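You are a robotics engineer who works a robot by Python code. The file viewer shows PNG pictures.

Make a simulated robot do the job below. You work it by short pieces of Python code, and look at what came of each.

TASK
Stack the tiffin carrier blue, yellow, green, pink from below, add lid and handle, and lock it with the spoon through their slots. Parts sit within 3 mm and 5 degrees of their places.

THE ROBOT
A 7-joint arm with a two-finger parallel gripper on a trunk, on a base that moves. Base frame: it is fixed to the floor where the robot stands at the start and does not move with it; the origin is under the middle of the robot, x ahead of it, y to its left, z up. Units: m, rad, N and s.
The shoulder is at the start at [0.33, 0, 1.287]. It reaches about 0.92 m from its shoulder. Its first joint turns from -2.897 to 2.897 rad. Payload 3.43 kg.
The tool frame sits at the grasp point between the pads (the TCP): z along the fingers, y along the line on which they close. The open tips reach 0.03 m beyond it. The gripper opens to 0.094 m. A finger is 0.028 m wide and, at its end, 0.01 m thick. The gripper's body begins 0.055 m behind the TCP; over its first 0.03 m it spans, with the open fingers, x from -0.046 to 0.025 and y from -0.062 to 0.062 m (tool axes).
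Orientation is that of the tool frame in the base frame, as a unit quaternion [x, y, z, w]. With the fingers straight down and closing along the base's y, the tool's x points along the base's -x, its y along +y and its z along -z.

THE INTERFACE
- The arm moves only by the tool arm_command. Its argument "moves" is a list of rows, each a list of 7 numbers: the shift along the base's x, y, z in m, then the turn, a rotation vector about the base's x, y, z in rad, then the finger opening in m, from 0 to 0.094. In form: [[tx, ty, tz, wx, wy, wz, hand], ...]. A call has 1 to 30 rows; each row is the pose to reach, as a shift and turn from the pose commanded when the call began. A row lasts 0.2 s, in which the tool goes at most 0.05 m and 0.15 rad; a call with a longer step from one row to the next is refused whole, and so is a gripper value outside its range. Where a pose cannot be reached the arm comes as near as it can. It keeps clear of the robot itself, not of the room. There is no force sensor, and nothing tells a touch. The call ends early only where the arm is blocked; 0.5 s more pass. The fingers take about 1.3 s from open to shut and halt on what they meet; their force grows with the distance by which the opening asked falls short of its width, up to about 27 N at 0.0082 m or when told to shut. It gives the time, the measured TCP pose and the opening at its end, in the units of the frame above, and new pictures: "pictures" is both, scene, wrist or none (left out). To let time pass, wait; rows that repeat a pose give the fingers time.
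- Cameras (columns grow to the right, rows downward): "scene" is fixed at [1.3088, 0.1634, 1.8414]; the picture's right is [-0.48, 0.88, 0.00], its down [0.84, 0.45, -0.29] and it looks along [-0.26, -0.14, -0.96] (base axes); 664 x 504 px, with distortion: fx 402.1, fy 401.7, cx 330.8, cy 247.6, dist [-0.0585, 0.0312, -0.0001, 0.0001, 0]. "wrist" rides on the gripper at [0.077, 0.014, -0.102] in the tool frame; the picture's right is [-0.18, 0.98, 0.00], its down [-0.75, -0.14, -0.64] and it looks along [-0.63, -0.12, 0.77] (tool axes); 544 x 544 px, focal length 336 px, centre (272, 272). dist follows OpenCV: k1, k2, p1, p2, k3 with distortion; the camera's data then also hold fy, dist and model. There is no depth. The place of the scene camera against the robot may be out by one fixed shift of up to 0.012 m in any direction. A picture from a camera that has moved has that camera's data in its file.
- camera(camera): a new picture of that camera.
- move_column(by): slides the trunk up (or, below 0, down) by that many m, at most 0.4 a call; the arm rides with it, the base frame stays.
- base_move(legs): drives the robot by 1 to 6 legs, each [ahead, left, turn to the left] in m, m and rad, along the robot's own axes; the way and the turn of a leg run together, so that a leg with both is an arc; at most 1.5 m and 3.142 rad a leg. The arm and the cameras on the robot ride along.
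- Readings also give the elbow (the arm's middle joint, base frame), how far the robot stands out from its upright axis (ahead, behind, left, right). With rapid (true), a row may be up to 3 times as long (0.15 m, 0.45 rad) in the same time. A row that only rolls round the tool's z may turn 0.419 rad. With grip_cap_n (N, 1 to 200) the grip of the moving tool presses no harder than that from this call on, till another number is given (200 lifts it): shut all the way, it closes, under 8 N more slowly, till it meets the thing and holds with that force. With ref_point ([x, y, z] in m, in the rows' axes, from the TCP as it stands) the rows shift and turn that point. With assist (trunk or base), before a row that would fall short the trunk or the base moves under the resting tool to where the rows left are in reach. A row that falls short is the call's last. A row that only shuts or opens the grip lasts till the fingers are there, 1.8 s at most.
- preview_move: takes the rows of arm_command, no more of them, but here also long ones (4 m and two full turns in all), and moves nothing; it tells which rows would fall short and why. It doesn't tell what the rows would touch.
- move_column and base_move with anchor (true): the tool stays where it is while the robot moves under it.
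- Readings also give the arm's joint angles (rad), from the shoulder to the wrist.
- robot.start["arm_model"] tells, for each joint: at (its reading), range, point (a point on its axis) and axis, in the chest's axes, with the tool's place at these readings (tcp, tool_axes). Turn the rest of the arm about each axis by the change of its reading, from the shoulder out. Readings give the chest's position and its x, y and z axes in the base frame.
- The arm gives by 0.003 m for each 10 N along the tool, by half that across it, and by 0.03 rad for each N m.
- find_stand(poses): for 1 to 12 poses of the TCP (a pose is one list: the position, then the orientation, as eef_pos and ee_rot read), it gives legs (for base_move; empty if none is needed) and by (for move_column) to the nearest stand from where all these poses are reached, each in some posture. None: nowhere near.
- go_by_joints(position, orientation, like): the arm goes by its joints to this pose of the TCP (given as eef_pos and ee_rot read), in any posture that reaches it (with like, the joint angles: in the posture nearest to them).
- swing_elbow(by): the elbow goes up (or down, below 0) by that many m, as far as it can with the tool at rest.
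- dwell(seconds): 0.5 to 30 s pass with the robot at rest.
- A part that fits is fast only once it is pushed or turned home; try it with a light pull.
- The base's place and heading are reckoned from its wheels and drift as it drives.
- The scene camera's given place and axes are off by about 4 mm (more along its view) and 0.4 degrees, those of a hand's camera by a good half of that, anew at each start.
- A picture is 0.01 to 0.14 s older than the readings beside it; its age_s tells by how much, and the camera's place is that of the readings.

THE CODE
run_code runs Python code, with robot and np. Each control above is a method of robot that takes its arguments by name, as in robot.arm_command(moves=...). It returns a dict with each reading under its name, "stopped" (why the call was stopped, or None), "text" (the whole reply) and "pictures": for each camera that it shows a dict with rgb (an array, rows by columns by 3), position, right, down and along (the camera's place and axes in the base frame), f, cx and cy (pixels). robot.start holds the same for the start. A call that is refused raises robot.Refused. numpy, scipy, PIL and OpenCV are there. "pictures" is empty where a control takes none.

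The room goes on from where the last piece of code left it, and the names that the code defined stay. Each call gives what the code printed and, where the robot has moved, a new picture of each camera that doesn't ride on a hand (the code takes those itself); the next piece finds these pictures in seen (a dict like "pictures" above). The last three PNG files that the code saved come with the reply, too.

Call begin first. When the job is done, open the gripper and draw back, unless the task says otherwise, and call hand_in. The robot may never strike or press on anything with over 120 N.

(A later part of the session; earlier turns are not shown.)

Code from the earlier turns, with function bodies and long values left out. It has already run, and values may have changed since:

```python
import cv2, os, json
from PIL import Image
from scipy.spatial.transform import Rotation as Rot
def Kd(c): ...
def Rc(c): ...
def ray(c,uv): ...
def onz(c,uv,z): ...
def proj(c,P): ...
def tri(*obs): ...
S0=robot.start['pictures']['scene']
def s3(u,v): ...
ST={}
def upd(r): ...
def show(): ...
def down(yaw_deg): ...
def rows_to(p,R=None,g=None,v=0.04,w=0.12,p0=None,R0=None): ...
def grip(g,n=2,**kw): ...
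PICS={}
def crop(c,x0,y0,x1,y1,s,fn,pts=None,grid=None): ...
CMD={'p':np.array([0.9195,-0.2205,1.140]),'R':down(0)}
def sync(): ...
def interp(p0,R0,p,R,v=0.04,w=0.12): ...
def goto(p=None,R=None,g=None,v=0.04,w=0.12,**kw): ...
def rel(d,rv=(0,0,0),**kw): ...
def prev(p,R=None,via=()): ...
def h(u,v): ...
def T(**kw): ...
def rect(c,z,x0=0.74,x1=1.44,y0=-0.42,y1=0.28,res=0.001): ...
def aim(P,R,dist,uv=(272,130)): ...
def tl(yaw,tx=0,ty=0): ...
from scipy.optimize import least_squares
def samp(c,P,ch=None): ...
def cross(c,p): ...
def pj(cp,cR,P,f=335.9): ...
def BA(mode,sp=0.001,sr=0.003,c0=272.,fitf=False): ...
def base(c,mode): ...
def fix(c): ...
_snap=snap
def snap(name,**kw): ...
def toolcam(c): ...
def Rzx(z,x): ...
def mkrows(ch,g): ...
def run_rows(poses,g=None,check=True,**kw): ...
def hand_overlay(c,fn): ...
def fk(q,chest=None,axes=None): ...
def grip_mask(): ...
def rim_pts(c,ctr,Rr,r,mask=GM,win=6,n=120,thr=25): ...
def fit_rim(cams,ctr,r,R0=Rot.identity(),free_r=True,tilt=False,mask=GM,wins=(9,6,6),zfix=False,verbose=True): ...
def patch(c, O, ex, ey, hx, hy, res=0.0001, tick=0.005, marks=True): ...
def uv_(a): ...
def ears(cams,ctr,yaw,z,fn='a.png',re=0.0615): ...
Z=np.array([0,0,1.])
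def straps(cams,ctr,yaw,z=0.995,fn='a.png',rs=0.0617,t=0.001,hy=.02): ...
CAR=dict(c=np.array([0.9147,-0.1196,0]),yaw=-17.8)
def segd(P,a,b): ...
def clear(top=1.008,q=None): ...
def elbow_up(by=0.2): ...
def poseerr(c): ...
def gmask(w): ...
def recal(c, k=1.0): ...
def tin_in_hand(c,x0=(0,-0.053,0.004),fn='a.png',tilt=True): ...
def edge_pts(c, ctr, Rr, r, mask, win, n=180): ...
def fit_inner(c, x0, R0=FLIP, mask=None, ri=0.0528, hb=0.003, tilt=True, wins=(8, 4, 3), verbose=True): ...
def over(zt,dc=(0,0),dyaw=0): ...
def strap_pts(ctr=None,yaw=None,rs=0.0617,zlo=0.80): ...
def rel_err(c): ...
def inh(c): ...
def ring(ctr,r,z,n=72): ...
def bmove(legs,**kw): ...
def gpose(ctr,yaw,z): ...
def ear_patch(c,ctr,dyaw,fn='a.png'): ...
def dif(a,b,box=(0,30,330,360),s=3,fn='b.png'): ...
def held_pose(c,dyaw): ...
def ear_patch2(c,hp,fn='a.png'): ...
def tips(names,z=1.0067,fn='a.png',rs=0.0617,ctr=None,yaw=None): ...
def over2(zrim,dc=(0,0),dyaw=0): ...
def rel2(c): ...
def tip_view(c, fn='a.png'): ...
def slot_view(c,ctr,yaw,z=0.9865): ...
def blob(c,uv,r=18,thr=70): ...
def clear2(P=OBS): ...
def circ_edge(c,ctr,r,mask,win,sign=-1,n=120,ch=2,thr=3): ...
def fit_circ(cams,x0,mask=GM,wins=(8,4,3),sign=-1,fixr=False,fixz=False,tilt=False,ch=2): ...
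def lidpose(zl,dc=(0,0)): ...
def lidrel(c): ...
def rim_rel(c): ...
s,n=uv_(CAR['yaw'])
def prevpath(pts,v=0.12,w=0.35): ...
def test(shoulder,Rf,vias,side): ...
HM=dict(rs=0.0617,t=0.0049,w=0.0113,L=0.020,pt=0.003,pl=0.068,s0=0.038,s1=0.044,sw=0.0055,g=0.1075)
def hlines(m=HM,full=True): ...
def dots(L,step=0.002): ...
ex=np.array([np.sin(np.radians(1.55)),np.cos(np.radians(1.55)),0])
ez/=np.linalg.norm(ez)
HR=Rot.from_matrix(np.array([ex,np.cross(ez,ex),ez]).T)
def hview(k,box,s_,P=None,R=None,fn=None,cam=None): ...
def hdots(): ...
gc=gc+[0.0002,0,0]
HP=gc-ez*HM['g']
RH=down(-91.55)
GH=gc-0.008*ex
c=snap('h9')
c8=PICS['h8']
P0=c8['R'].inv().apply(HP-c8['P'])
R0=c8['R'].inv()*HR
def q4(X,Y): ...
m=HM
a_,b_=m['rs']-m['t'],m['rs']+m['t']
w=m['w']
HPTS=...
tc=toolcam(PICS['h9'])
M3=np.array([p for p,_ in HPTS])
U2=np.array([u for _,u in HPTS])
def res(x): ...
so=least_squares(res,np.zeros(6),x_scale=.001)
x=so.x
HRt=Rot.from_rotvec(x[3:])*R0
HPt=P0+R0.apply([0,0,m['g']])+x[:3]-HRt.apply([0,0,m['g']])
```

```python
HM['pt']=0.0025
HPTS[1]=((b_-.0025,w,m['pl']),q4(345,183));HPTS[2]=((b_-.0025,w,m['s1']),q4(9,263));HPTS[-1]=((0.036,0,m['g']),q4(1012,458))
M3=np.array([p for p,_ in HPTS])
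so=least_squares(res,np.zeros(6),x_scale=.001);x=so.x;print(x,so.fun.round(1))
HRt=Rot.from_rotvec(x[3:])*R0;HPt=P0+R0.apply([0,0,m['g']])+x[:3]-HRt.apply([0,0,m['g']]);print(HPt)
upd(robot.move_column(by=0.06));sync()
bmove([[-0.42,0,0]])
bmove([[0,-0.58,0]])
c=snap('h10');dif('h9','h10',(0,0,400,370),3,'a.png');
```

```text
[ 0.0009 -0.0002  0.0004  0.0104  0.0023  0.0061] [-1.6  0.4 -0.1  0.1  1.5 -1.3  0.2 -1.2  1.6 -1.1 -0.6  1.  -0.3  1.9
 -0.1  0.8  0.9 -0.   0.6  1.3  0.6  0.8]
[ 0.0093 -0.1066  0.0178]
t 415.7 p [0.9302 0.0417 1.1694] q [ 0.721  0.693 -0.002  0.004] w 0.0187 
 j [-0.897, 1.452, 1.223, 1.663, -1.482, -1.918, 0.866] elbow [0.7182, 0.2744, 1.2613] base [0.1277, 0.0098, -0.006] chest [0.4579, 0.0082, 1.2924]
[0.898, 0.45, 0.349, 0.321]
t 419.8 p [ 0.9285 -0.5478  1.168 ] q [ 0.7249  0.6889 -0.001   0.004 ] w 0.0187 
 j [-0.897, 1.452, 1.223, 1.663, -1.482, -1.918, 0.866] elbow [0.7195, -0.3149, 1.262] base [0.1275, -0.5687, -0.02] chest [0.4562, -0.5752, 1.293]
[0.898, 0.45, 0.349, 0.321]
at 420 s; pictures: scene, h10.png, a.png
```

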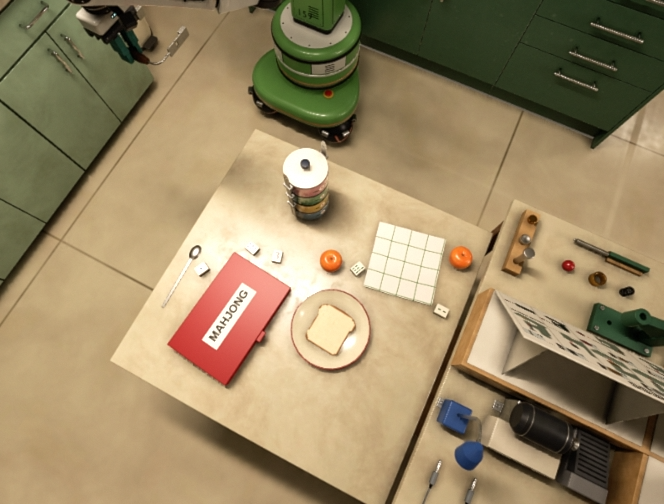

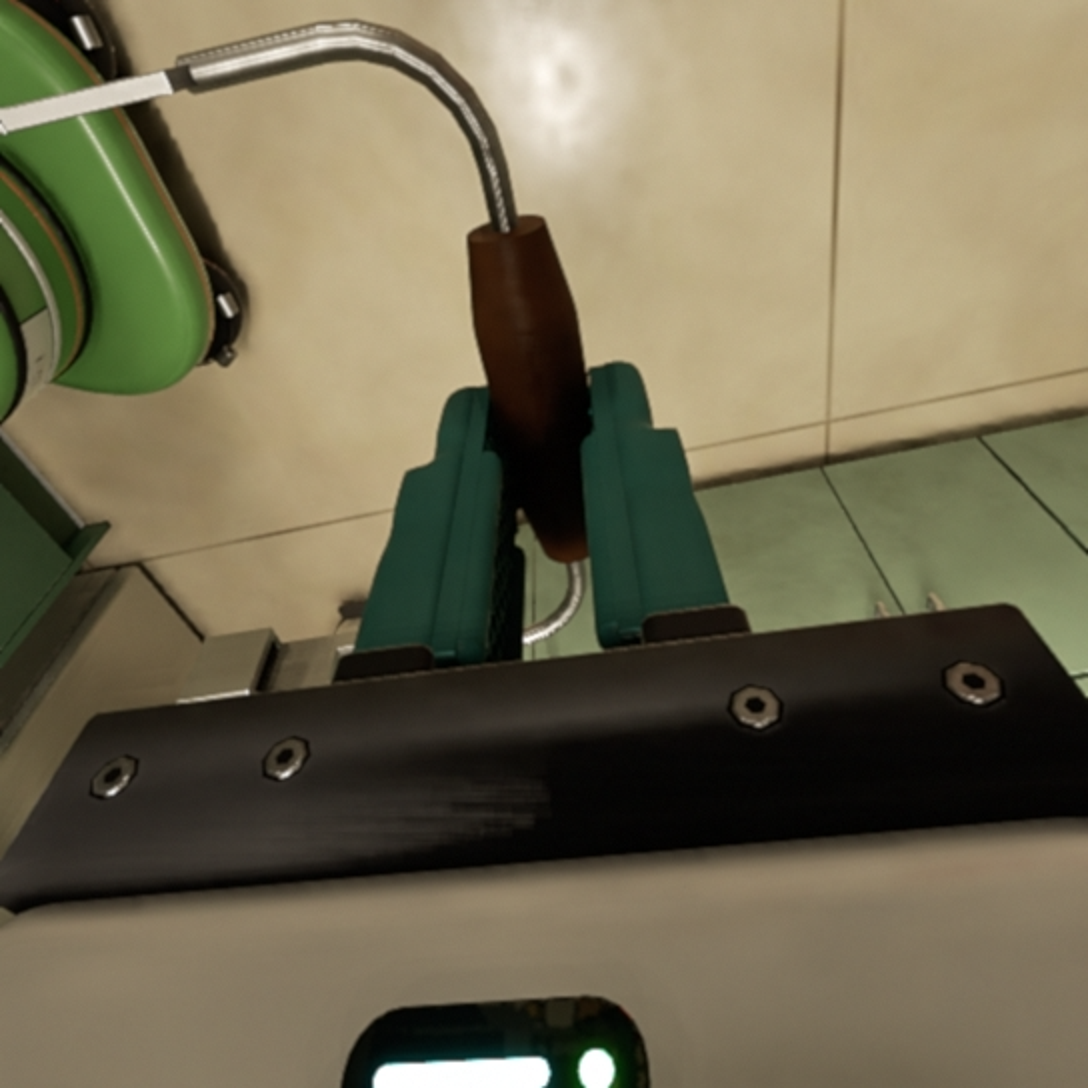

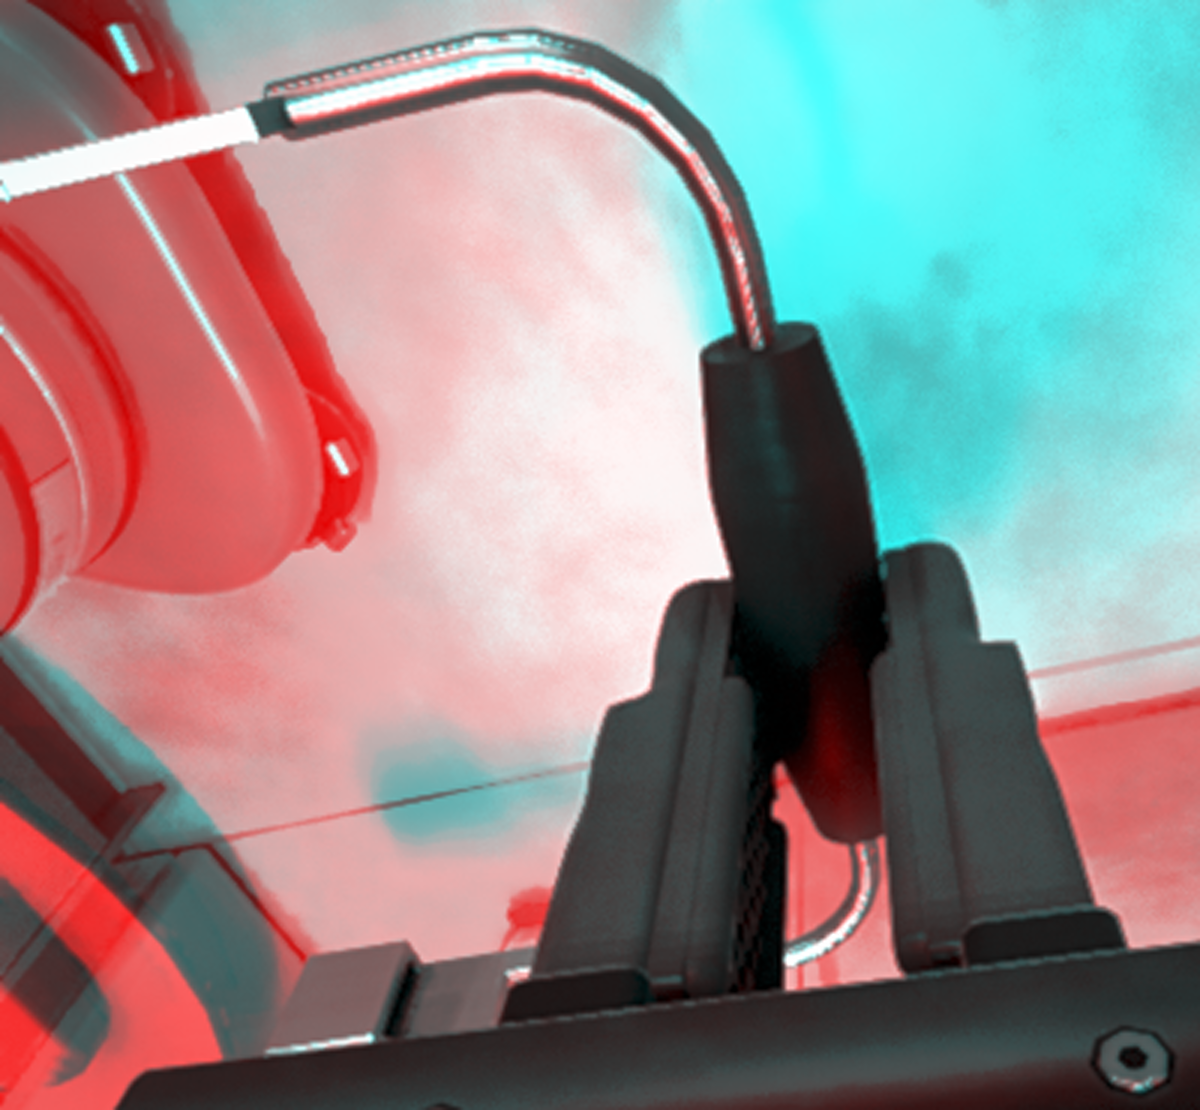

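```python
goto([0.88,-0.30,1.11],down(-18),v=0.03)
c=snap('w0',save=False);poseerr(c);recal(c,0.7)
goto(CAR['c']-n*0.065-s*0.015+Z*1.09,down(-18),v=0.02);c=snap('w1');poseerr(c);show()
tips(['w1'])
```

```text
true-cmd [0.0003 0.0001 0.0002] [0.0019 0.0003 0.0031]
true-cmd [-0.0019 -0.0009  0.0004] [0.0023 0.0002 0.0031]
t 426.6 p [ 0.876  -0.1822  1.0906] q [0.155  0.9879 0.002  0.    ] w 0.0187 
 j [-1.426, 1.422, 1.321, 1.248, -1.344, -1.756, 0.508] elbow [0.5551, -0.2192, 1.2431] base [0.1266, -0.5683, -0.026] chest [0.4556, -0.5762, 1.2899]
at 427 s; pictures: scene, w1.png, a.png
```

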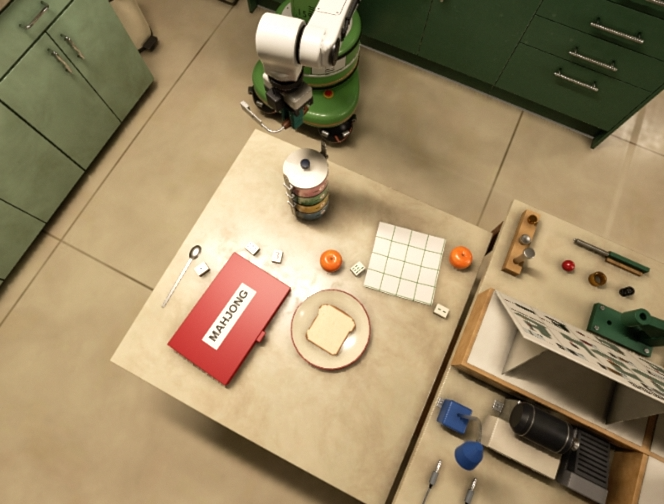

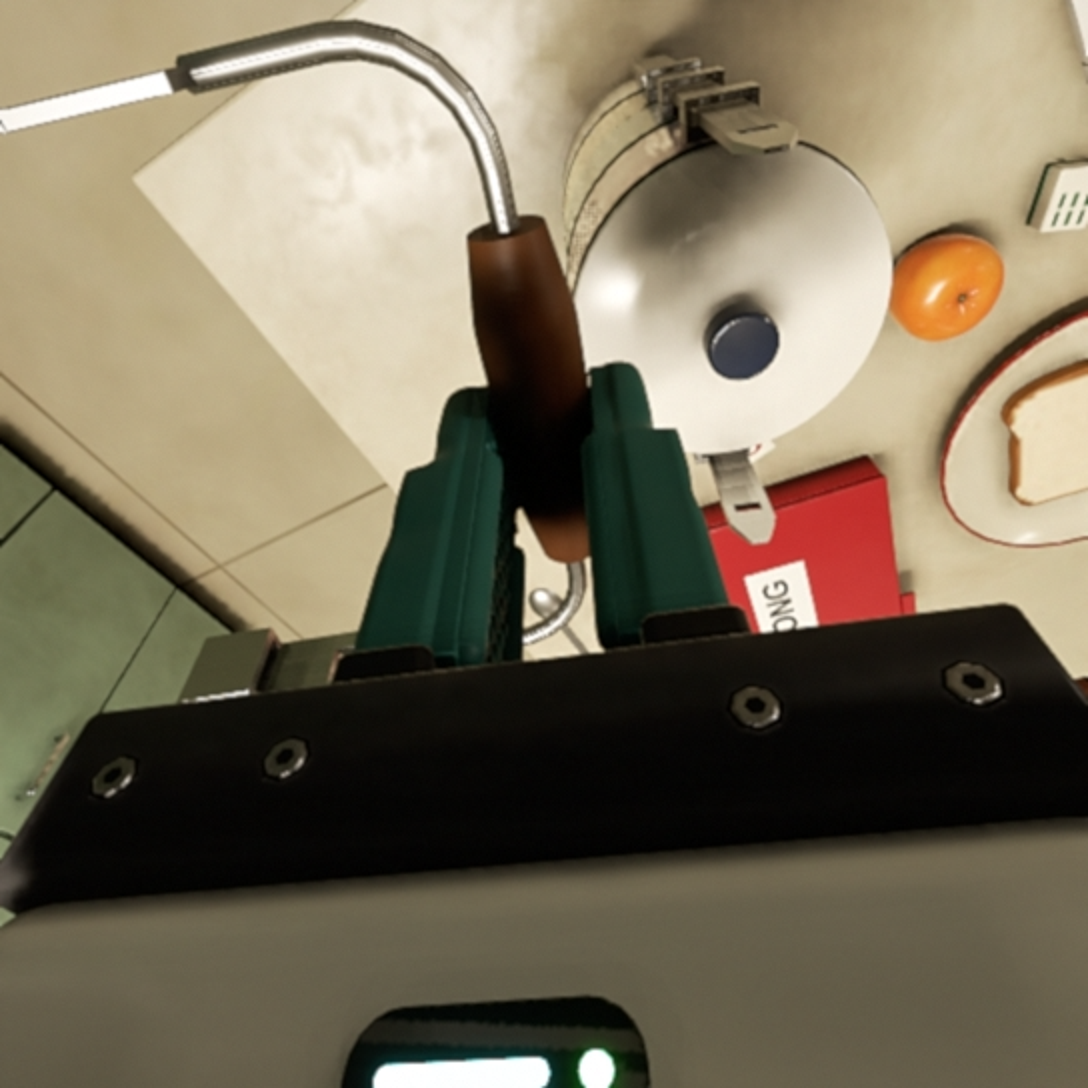

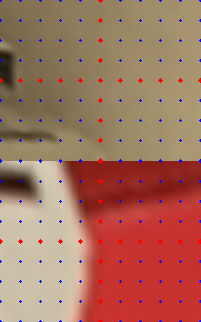

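```python
def set_car(c,near,far,z=1.0067):
    a,b=onz(c,near,z),onz(c,far,z);d=b-a
    CAR['c']=(a+b)/2*[1,1,0];CAR['yaw']=np.degrees(np.arctan2(d[1],d[0]));print(CAR,np.linalg.norm(d))
set_car(PICS['w1'],h(777,149),h(760,542))
s,n=uv_(CAR['yaw'])
goto(CAR['c']-n*0.06-s*0.03+Z*1.085,down(-10),v=0.02);c=snap('w2',save=False);poseerr(c)
goto(CAR['c']-n*0.065+s*0.0+Z*1.085,down(-25),v=0.02);c=snap('w3',save=False);poseerr(c);show()
tips(['w1','w2','w3'])
straps([PICS[k] for k in ['w1','w2','w3']],CAR['c'],CAR['yaw'],fn='b.png',t=0.00125)
```

```text
{'c': array([ 0.9211, -0.1322,  0.    ]), 'yaw': np.float64(-18.67681597789049)} 0.12377906646624125
true-cmd [-0.0015  0.0008  0.0005] [-0.001  -0.0034  0.0007]
true-cmd [0.     0.0004 0.0006] [-0.0018 -0.0007 -0.0002]
t 429.6 p [ 0.8997 -0.1937  1.0856] q [0.217  0.9762 0.     0.    ] w 0.0187 
 j [-1.363, 1.415, 1.312, 1.197, -1.33, -1.749, 0.623] elbow [0.5732, -0.2229, 1.2411] base [0.1266, -0.5683, -0.026] chest [0.4556, -0.5762, 1.2899]
at 430 s; pictures: scene, a.png, b.png
```

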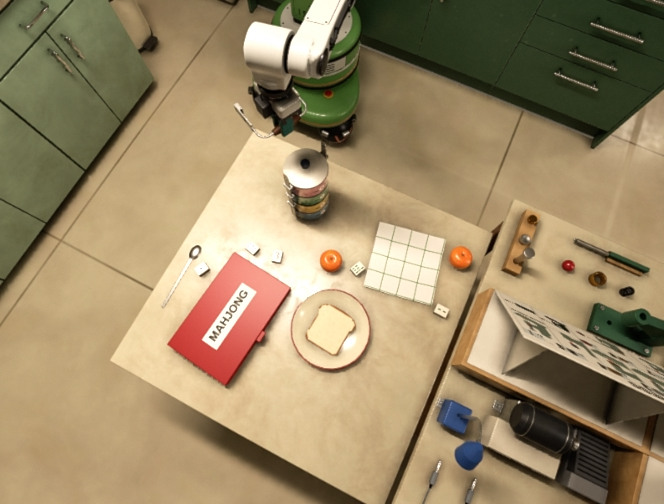

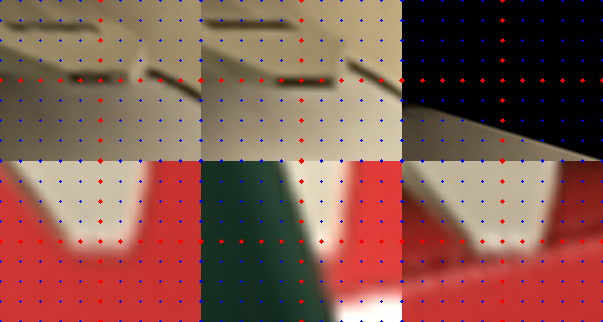

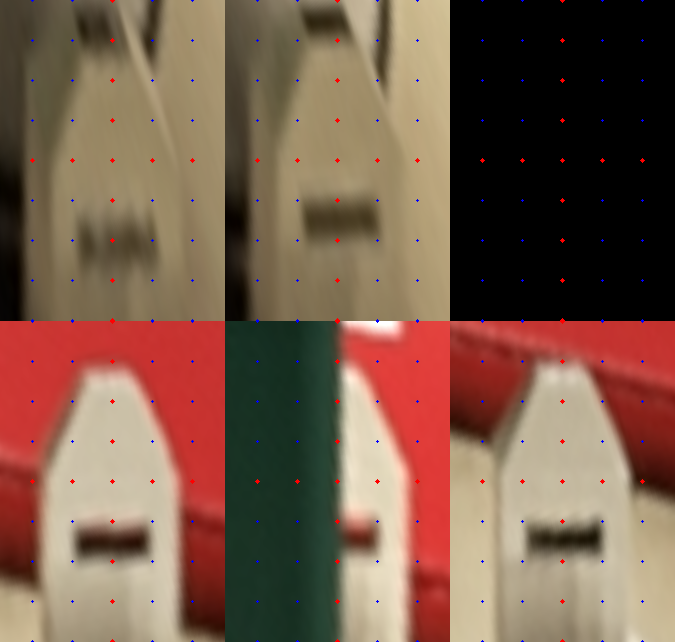

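```python
CAR['c']=CAR['c']+0.0003*s+0.0003*n
def hpose(zm,dc=(0,0),dyaw=0):
    Rw=Rot.from_euler('z',CAR['yaw']+180+dyaw,degrees=True);R=Rw*HRt.inv();s,n=uv_(CAR['yaw'])
    return CAR['c']+s*dc[0]+n*dc[1]+Z*zm-R.apply(HPt),R
def hrel(c):
    s,n=uv_(CAR['yaw']);o=[]
    for sg in (-1,1):
        e=c['P']+c['R'].apply(HPt+HRt.apply([-sg*0.0617,0,0]))-(CAR['c']+sg*0.0617*s)
        o.append('(%.1f %.1f z%.4f)'%(e@s*1000,e@n*1000,e[2]))
    print('sleeve-strap near,far',*o,'tilt',(c['R']*HRt*Rot.from_euler('z',CAR['yaw']+180,degrees=True).inv()).as_rotvec())
p1,R1=hpose(1.04,(0,-0.14))
goto([p1[0],p1[1],1.12],down(-18.7),v=0.03)
goto(p1,R1,w=0.08);show();clear()
c=snap('x0');hrel(c);poseerr(c);recal(c,0.7)
prev(*hpose(0.945),via=[hpose(1.04)])
```

```text
err [ 0.0021 -0.0018  0.0034] [-0.0016  0.0023  0.003 ]
would fall short: row 13, 14, 15, 16, 17, 18, 19, 20 (row 13: the arm would meet the robot's body; short by 0.001 m and 0.07 rad; another posture of the arm reaches the last pose; with assist the robot looks for a place from which the rows are in reach)
Traceback (most recent call last):
  File "code81", line 14, in <module>
    goto(p1,R1,w=0.08);show();clear()
    ~~~~^^^^^^^^^^^^^^
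  File "code6", line 25, in goto
    return run_rows(ps,g,**kw)
  File "code15", line 10, in run_rows
    if 'every row is in reach' not in t: print(t); raise RuntimeError('preview')
                                                   ^^^^^^^^^^^^^^^^^^^^^^^^^^^^^
RuntimeError: preview
at 431 s; pictures: scene
```

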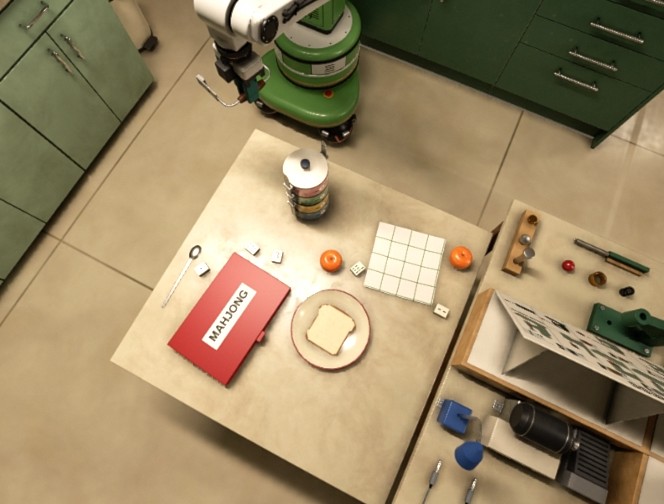

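```python
for off in (-0.08,-0.05,-0.02):
    p1,R1=hpose(1.05,(0,off))
    print(off,prevpath([([p1[0],p1[1],1.13],down(-18.7)),(p1,R1),hpose(1.02),hpose(0.945),hpose(0.945,(0,-0.05))],0.04,0.15))
```

```text
-0.08 (20, 'every row is in reach')
-0.05 (20, 'every row is in reach')
-0.02 (20, 'every row is in reach')
at 431 s; pictures: scene
```

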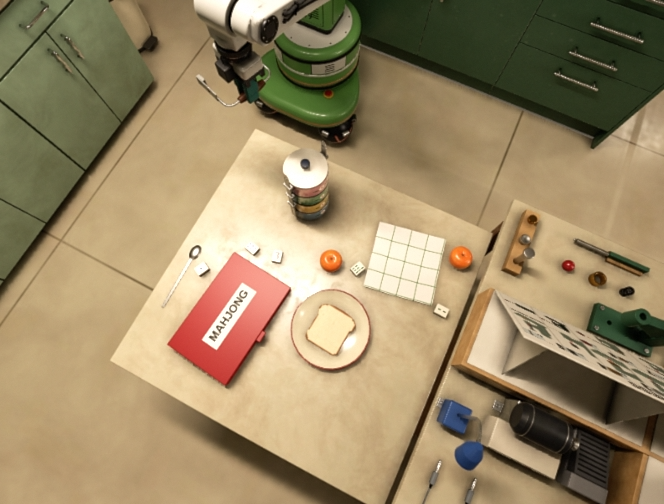

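```python
p1,R1=hpose(1.05,(0,-0.05))
goto([p1[0],p1[1],1.13],down(-18.7),v=0.03)
goto(p1,R1,w=0.08);show();clear()
c=snap('x0',save=False);hrel(c);poseerr(c);recal(c,0.7)
goto(*hpose(1.03),v=0.015)
c=snap('x1');hrel(c);poseerr(c);show()
def xview(c,fn='a.png'):
    P=np.vstack([strap_pts(zlo=0.95),c['P']+c['R'].apply(HPt+HRt.apply(hdots()))])
    return crop(c,0,280,200,380,8,fn,proj(c,P))
xview(c);dif('h9','x1',(0,0,400,370),3,'b.png');
```

```text
STOPPED stopped in row 3: the arm was blocked (arm near the robot's body); the commanded pose is now the measured one
clock: 433.1
eef_pos: [0.9057, -0.2019, 1.1335]
ee_rot: [0.161, 0.986, 0.048, 0.009]
width: 0.0187
joint angles: [-1.339, 1.431, 1.169, 1.283, -1.218, -1.866, 0.459]
elbow: [0.5796, -0.2261, 1.2435]
joints allow a turn about the tool's z of: [0.0, -3.491]
trunk travel left (down, up): [-0.474, 0.136]
robot x, y, heading: [0.1266, -0.5683, -0.026]
stands out: [0.818, 0.45, 0.474, 0.321]
chest position: [0.4554, -0.5755, 1.2782]
chest axes: [[0.9998, -0.0219, -0.0001], [0.0219, 0.9998, -0.0001], [0.0001, 0.0001, 1.0]]
stopped in row 3: the arm was blocked (arm near the robot's body); the commanded pose is now the measured one
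Traceback (most recent call last):
  File "code83", line 4, in <module>
    goto(p1,R1,w=0.08);show();clear()
    ~~~~^^^^^^^^^^^^^^
  File "code6", line 25, in goto
    return run_rows(ps,g,**kw)
  File "code15", line 14, in run_rows
    print(r['text']); sync(); raise RuntimeError('stopped')
                              ^^^^^^^^^^^^^^^^^^^^^^^^^^^^^
RuntimeError: stopped
at 433 s; pictures: scene
```

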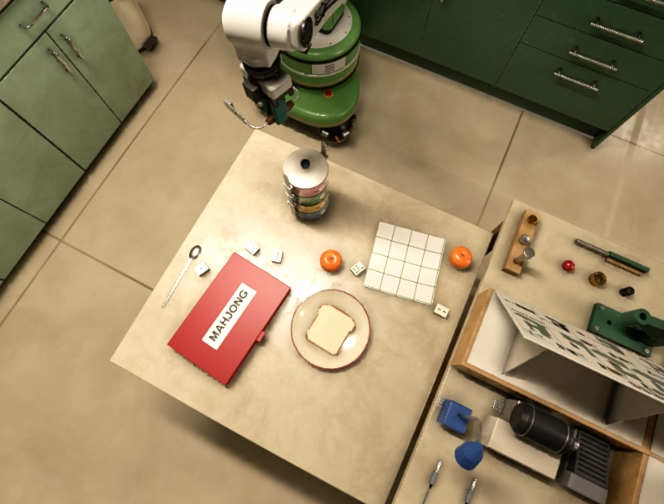

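```python
r=upd(robot.swing_elbow(by=-0.04));print(r['stopped']);show()
r=upd(robot.move_column(by=0.07,anchor=True));show();sync()
print(prevpath([(p1,R1),hpose(1.02),hpose(0.945),hpose(0.945,(0,-0.05))],0.04,0.15))
```

```text
None
t 434.0 p [ 0.9059 -0.2017  1.1333] q [0.161  0.9858 0.048  0.009 ] w 0.0187 
 j [-1.286, 1.314, 0.967, 1.3, -1.019, -2.002, 0.522] elbow [0.5924, -0.2376, 1.2048] base [0.1266, -0.5683, -0.026] chest [0.4558, -0.5749, 1.278]
t 435.7 p [ 0.9044 -0.2021  1.1314] q [0.161  0.9858 0.048  0.009 ] w 0.0187 
 j [-1.314, 1.203, 1.025, 1.325, -0.951, -1.913, 0.534] elbow [0.5837, -0.2451, 1.2347] base [0.1266, -0.5683, -0.026] chest [0.4562, -0.5743, 1.3481]
(17, 'every row is in reach')
at 436 s; pictures: scene
```

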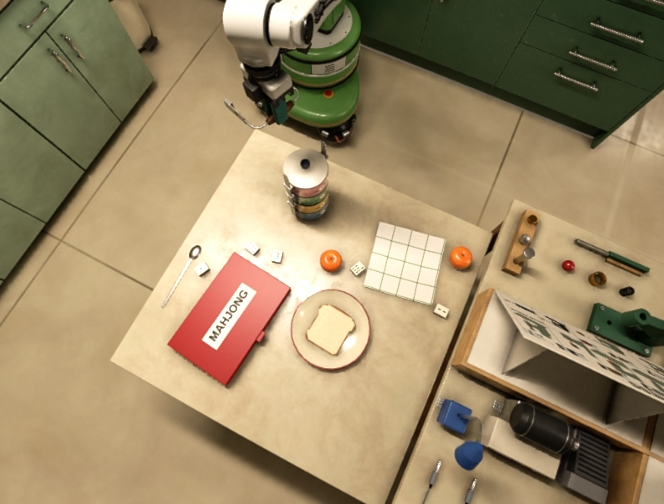

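```python
ps=interp(CMD['p'],CMD['R'],p1,R1,0.04,0.37)
for i,(p_,R_) in enumerate(ps):
    goto(p_-Z*(0.02 if i<2 else 0),R_,w=0.07);print(ST['r']['joint angles'],ST['r']['elbow'])
clear()
c=snap('x0',save=False);hrel(c);poseerr(c);recal(c,0.7)
goto(*hpose(1.03),v=0.015)
c=snap('x1');hrel(c);poseerr(c);show()
def xview(c,fn='a.png'):
    P=np.vstack([strap_pts(zlo=0.95),c['P']+c['R'].apply(HPt+HRt.apply(hdots()))])
    return crop(c,0,280,200,380,8,fn,proj(c,P))
xview(c);dif('h9','x1',(0,0,400,370),3,'b.png');
```

```text
[-1.395, 1.208, 1.185, 1.555, -0.792, -1.789, 0.394] [0.56, -0.2381, 1.2289]
[-1.44, 1.223, 1.309, 1.751, -0.557, -1.742, 0.258] [0.5436, -0.2308, 1.2332]
[-1.449, 1.264, 1.414, 1.901, -0.304, -1.768, 0.147] [0.5427, -0.2301, 1.2414]
[-1.442, 1.302, 1.588, 1.983, -0.003, -1.805, 0.023] [0.5487, -0.2292, 1.2476]
[-1.41, 1.319, 1.759, 1.991, 0.312, -1.869, -0.073] [0.5559, -0.2335, 1.2489]
clear {'upper': 0.342, 'fore': 0.237, 'hp': 0.236, 'hm': 0.263, 'fp': 0.227, 'fm': 0.275} elbow [ 0.5574 -0.2302  1.2491] a6 [-0.0482  0.0422 -0.9979] j [-1.41, 1.319, 1.759, 1.991, 0.312, -1.869, -0.073]
sleeve-strap near,far (0.2 -48.9 z1.0509) (0.2 -49.1 z1.0515) tilt [-0.0069 -0.0027 -0.0015]
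true-cmd [0.0002 0.0016 0.0014] [-0.0069 -0.0027 -0.0015]
sleeve-strap near,far (0.4 2.0 z1.0290) (0.4 1.7 z1.0287) tilt [ 0.0001  0.0026 -0.0026]
true-cmd [ 0.0012  0.0016 -0.0011] [ 0.0001  0.0026 -0.0026]
t 445.6 p [ 0.9242 -0.1528  1.1353] q [0.116  0.6879 0.7059 0.123 ] w 0.0187 
 j [-1.414, 1.295, 1.759, 1.826, 0.33, -1.71, -0.11] elbow [0.5528, -0.2329, 1.2401] base [0.1266, -0.5683, -0.026] chest [0.4565, -0.5748, 1.348]
at 446 s; pictures: scene, x1.png, a.png, b.png
```

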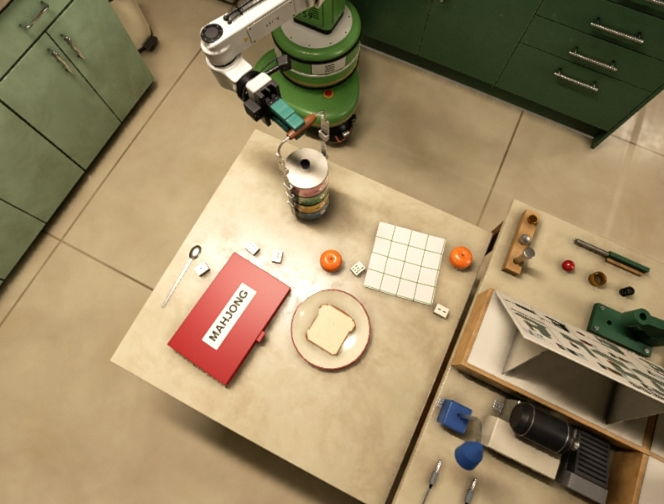

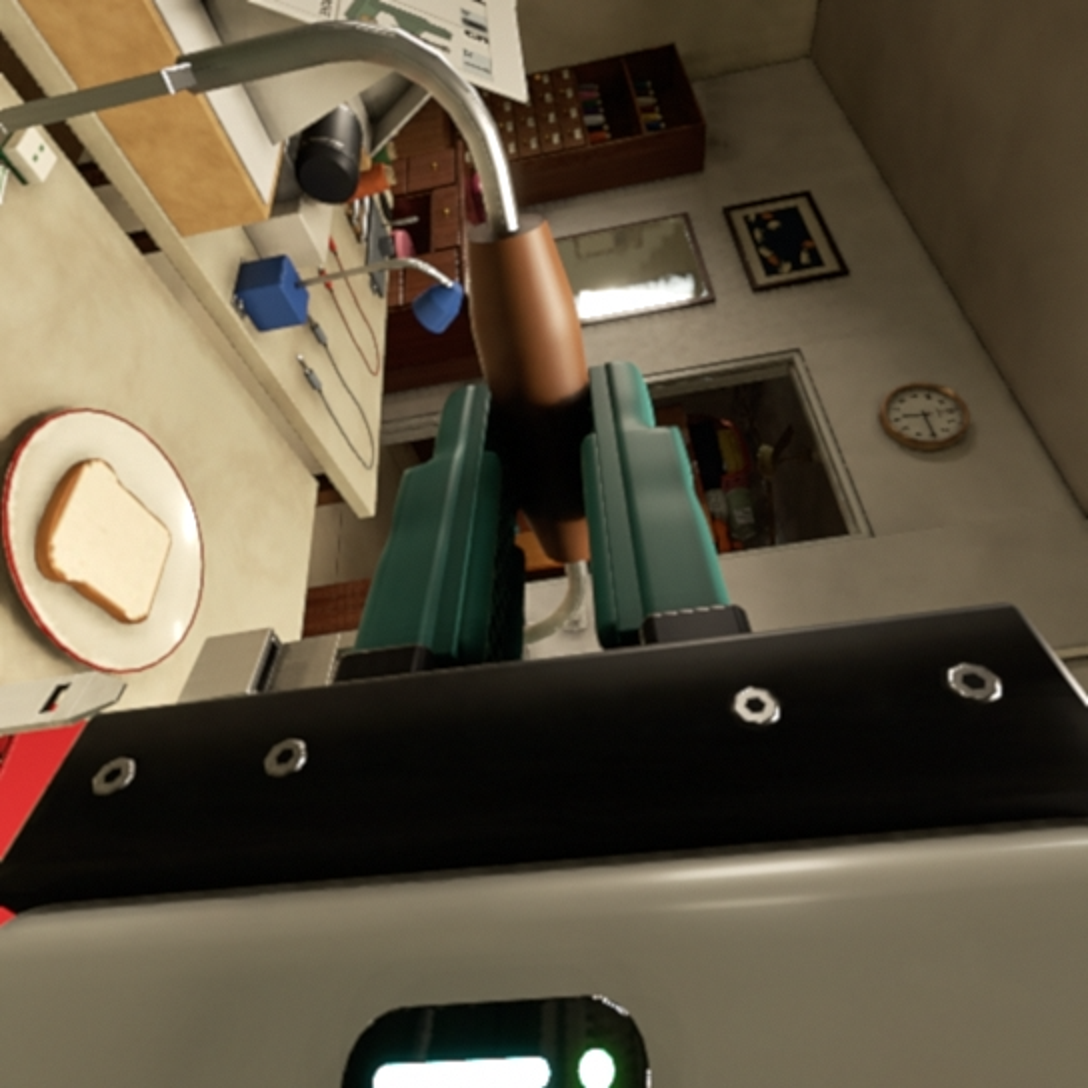

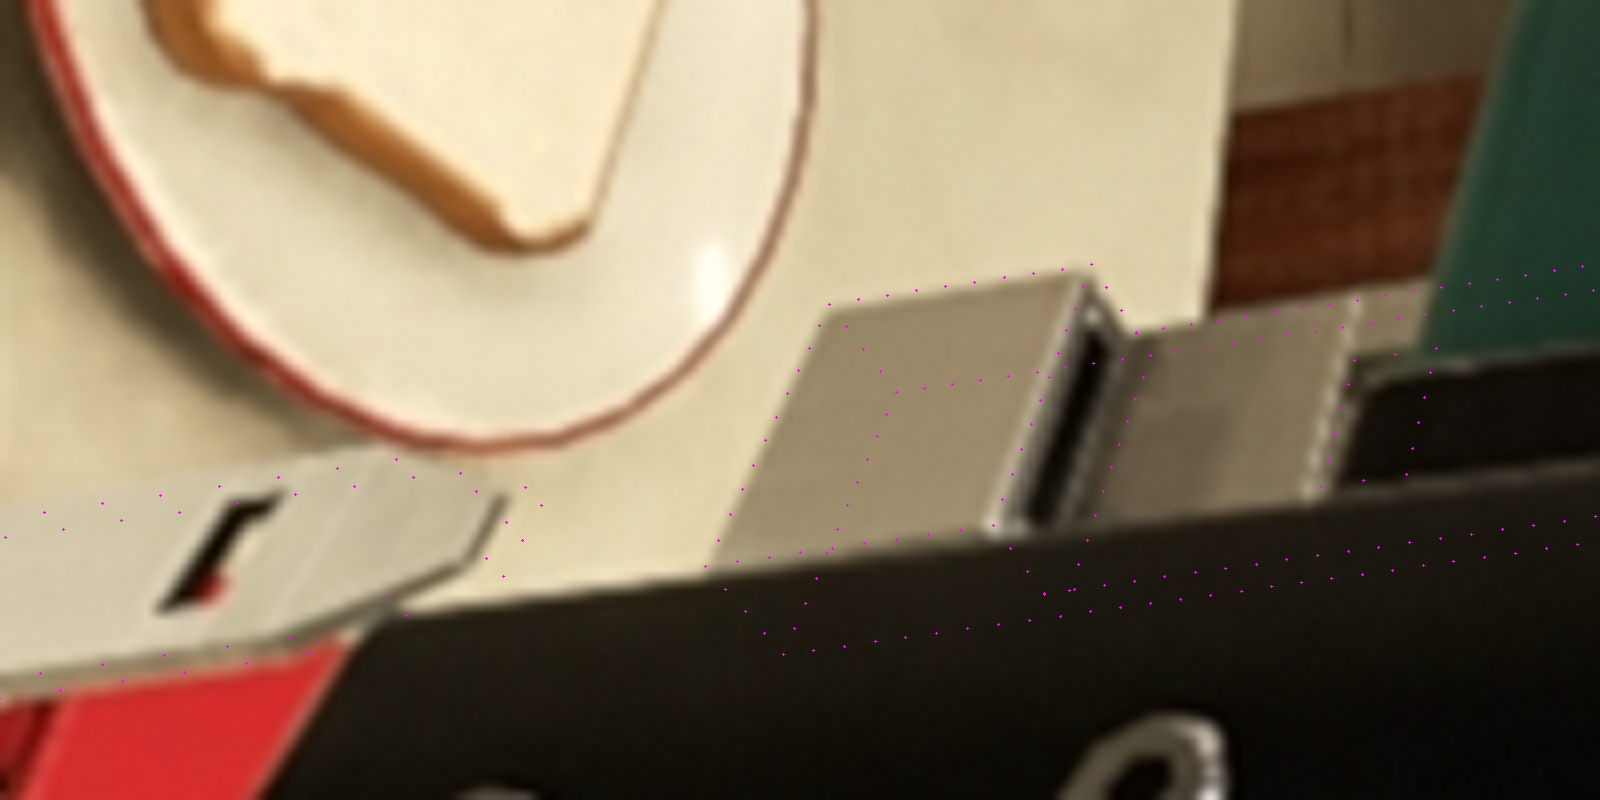

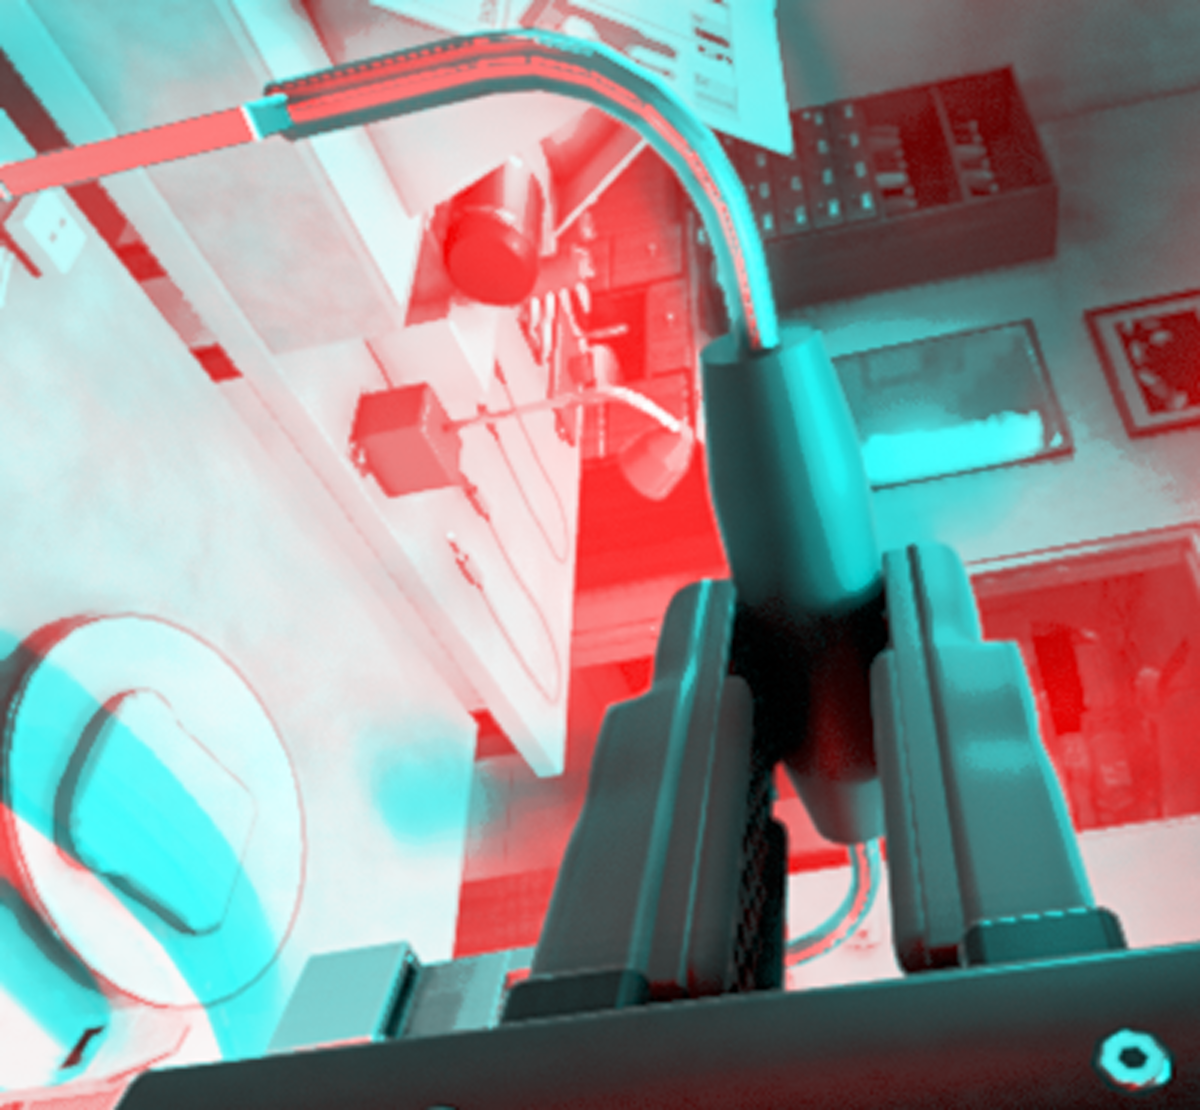

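```python
recal(c,0.7)
goto(*hpose(1.011),v=0.004)
c=snap('x2',save=False);hrel(c);poseerr(c);xview(c)
sc=_snap('sc',cam='scene',save=False)
crop(sc,260,110,350,220,10,'b.png');
```

```text
sleeve-strap near,far (-0.2 -1.5 z1.0109) (-0.2 -1.7 z1.0106) tilt [ 0.0001  0.0025 -0.0018]
true-cmd [-0.0005 -0.0014 -0.0002] [ 0.0001  0.0025 -0.0018]
at 448 s; pictures: scene, a.png, b.png
```

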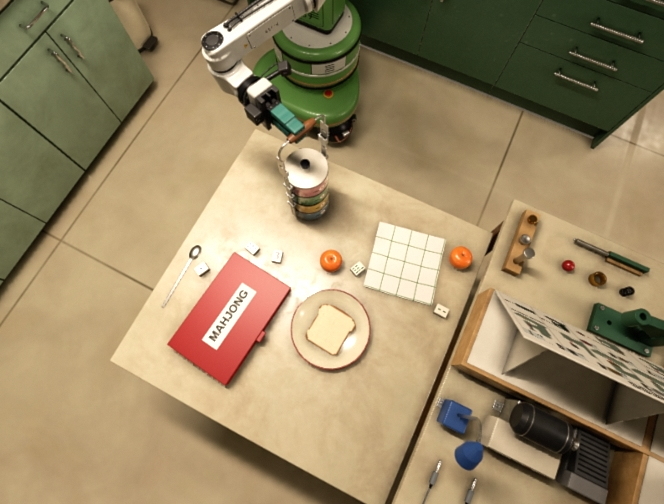

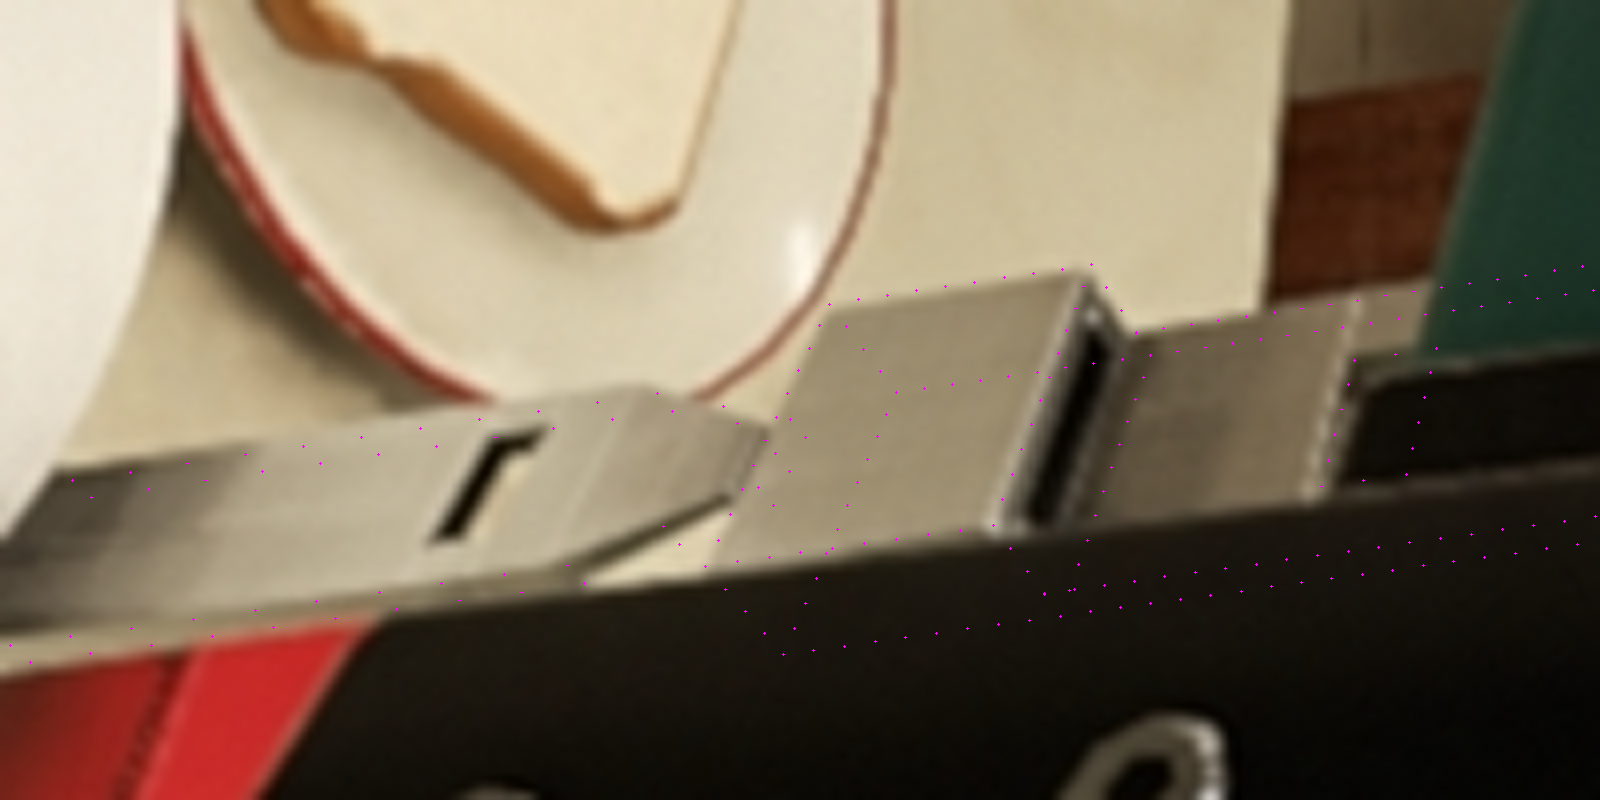

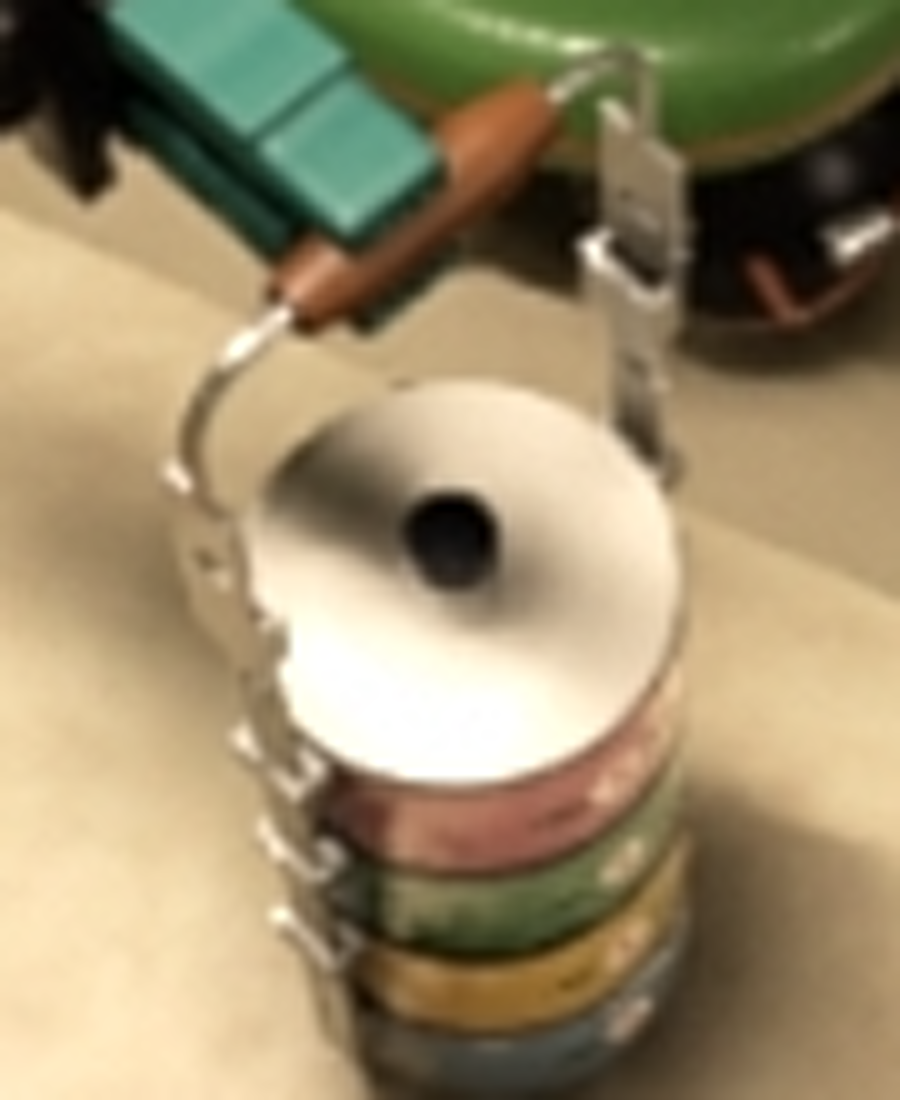

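```python
def slip(a,b):
    out=[]
    for (x0,y0,x1,y1) in [(70,20,130,55),(100,308,145,350)]:
        f=lambda k:cv2.Sobel(cv2.GaussianBlur(PICS[k]['rgb'][y0:y1,x0:x1].mean(2).astype(np.float32),(0,0),.7),cv2.CV_32F,0,1)
        A_,B_=f(a),f(b);wn=cv2.createHanningWindow(A_.shape[::-1],cv2.CV_32F)
        out.append(np.round(cv2.phaseCorrelate(A_,B_,wn)[0],2))
    print('  slip px',out)
dc=(-0.0003,0.0014);ims=[]
for i,zm in enumerate((1.008,1.003,0.997)):
    goto(*hpose(zm,dc),v=0.002)
    c=snap('x3',save=False);hrel(c);slip('x2','x3');ims.append(crop(c,20,295,190,365,8,None))
    if c['P'][2]-c['cp'][2]>0.002: break
Image.fromarray(np.vstack(ims)).save('a.png')
sc=_snap('sc',cam='scene',save=False)
crop(sc,260,110,350,220,10,'b.png');
```

```text
sleeve-strap near,far (-0.5 0.5 z1.0089) (-0.5 0.2 z1.0085) tilt [-0.0005  0.0029 -0.0022]
  slip px [array([0.21, 0.04]), array([0.52, 0.52])]
sleeve-strap near,far (-1.7 1.1 z1.0038) (-1.7 0.9 z1.0035) tilt [ 0.0009  0.0021 -0.0019]
  slip px [array([-0.17,  0.2 ]), array([0.35, 0.68])]
sleeve-strap near,far (-1.8 -0.2 z0.9967) (-1.8 -0.5 z0.9965) tilt [-0.0014  0.0024 -0.002 ]
  slip px [array([-0.17,  0.21]), array([0.68, 0.63])]
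at 453 s; pictures: scene, a.png, b.png
```

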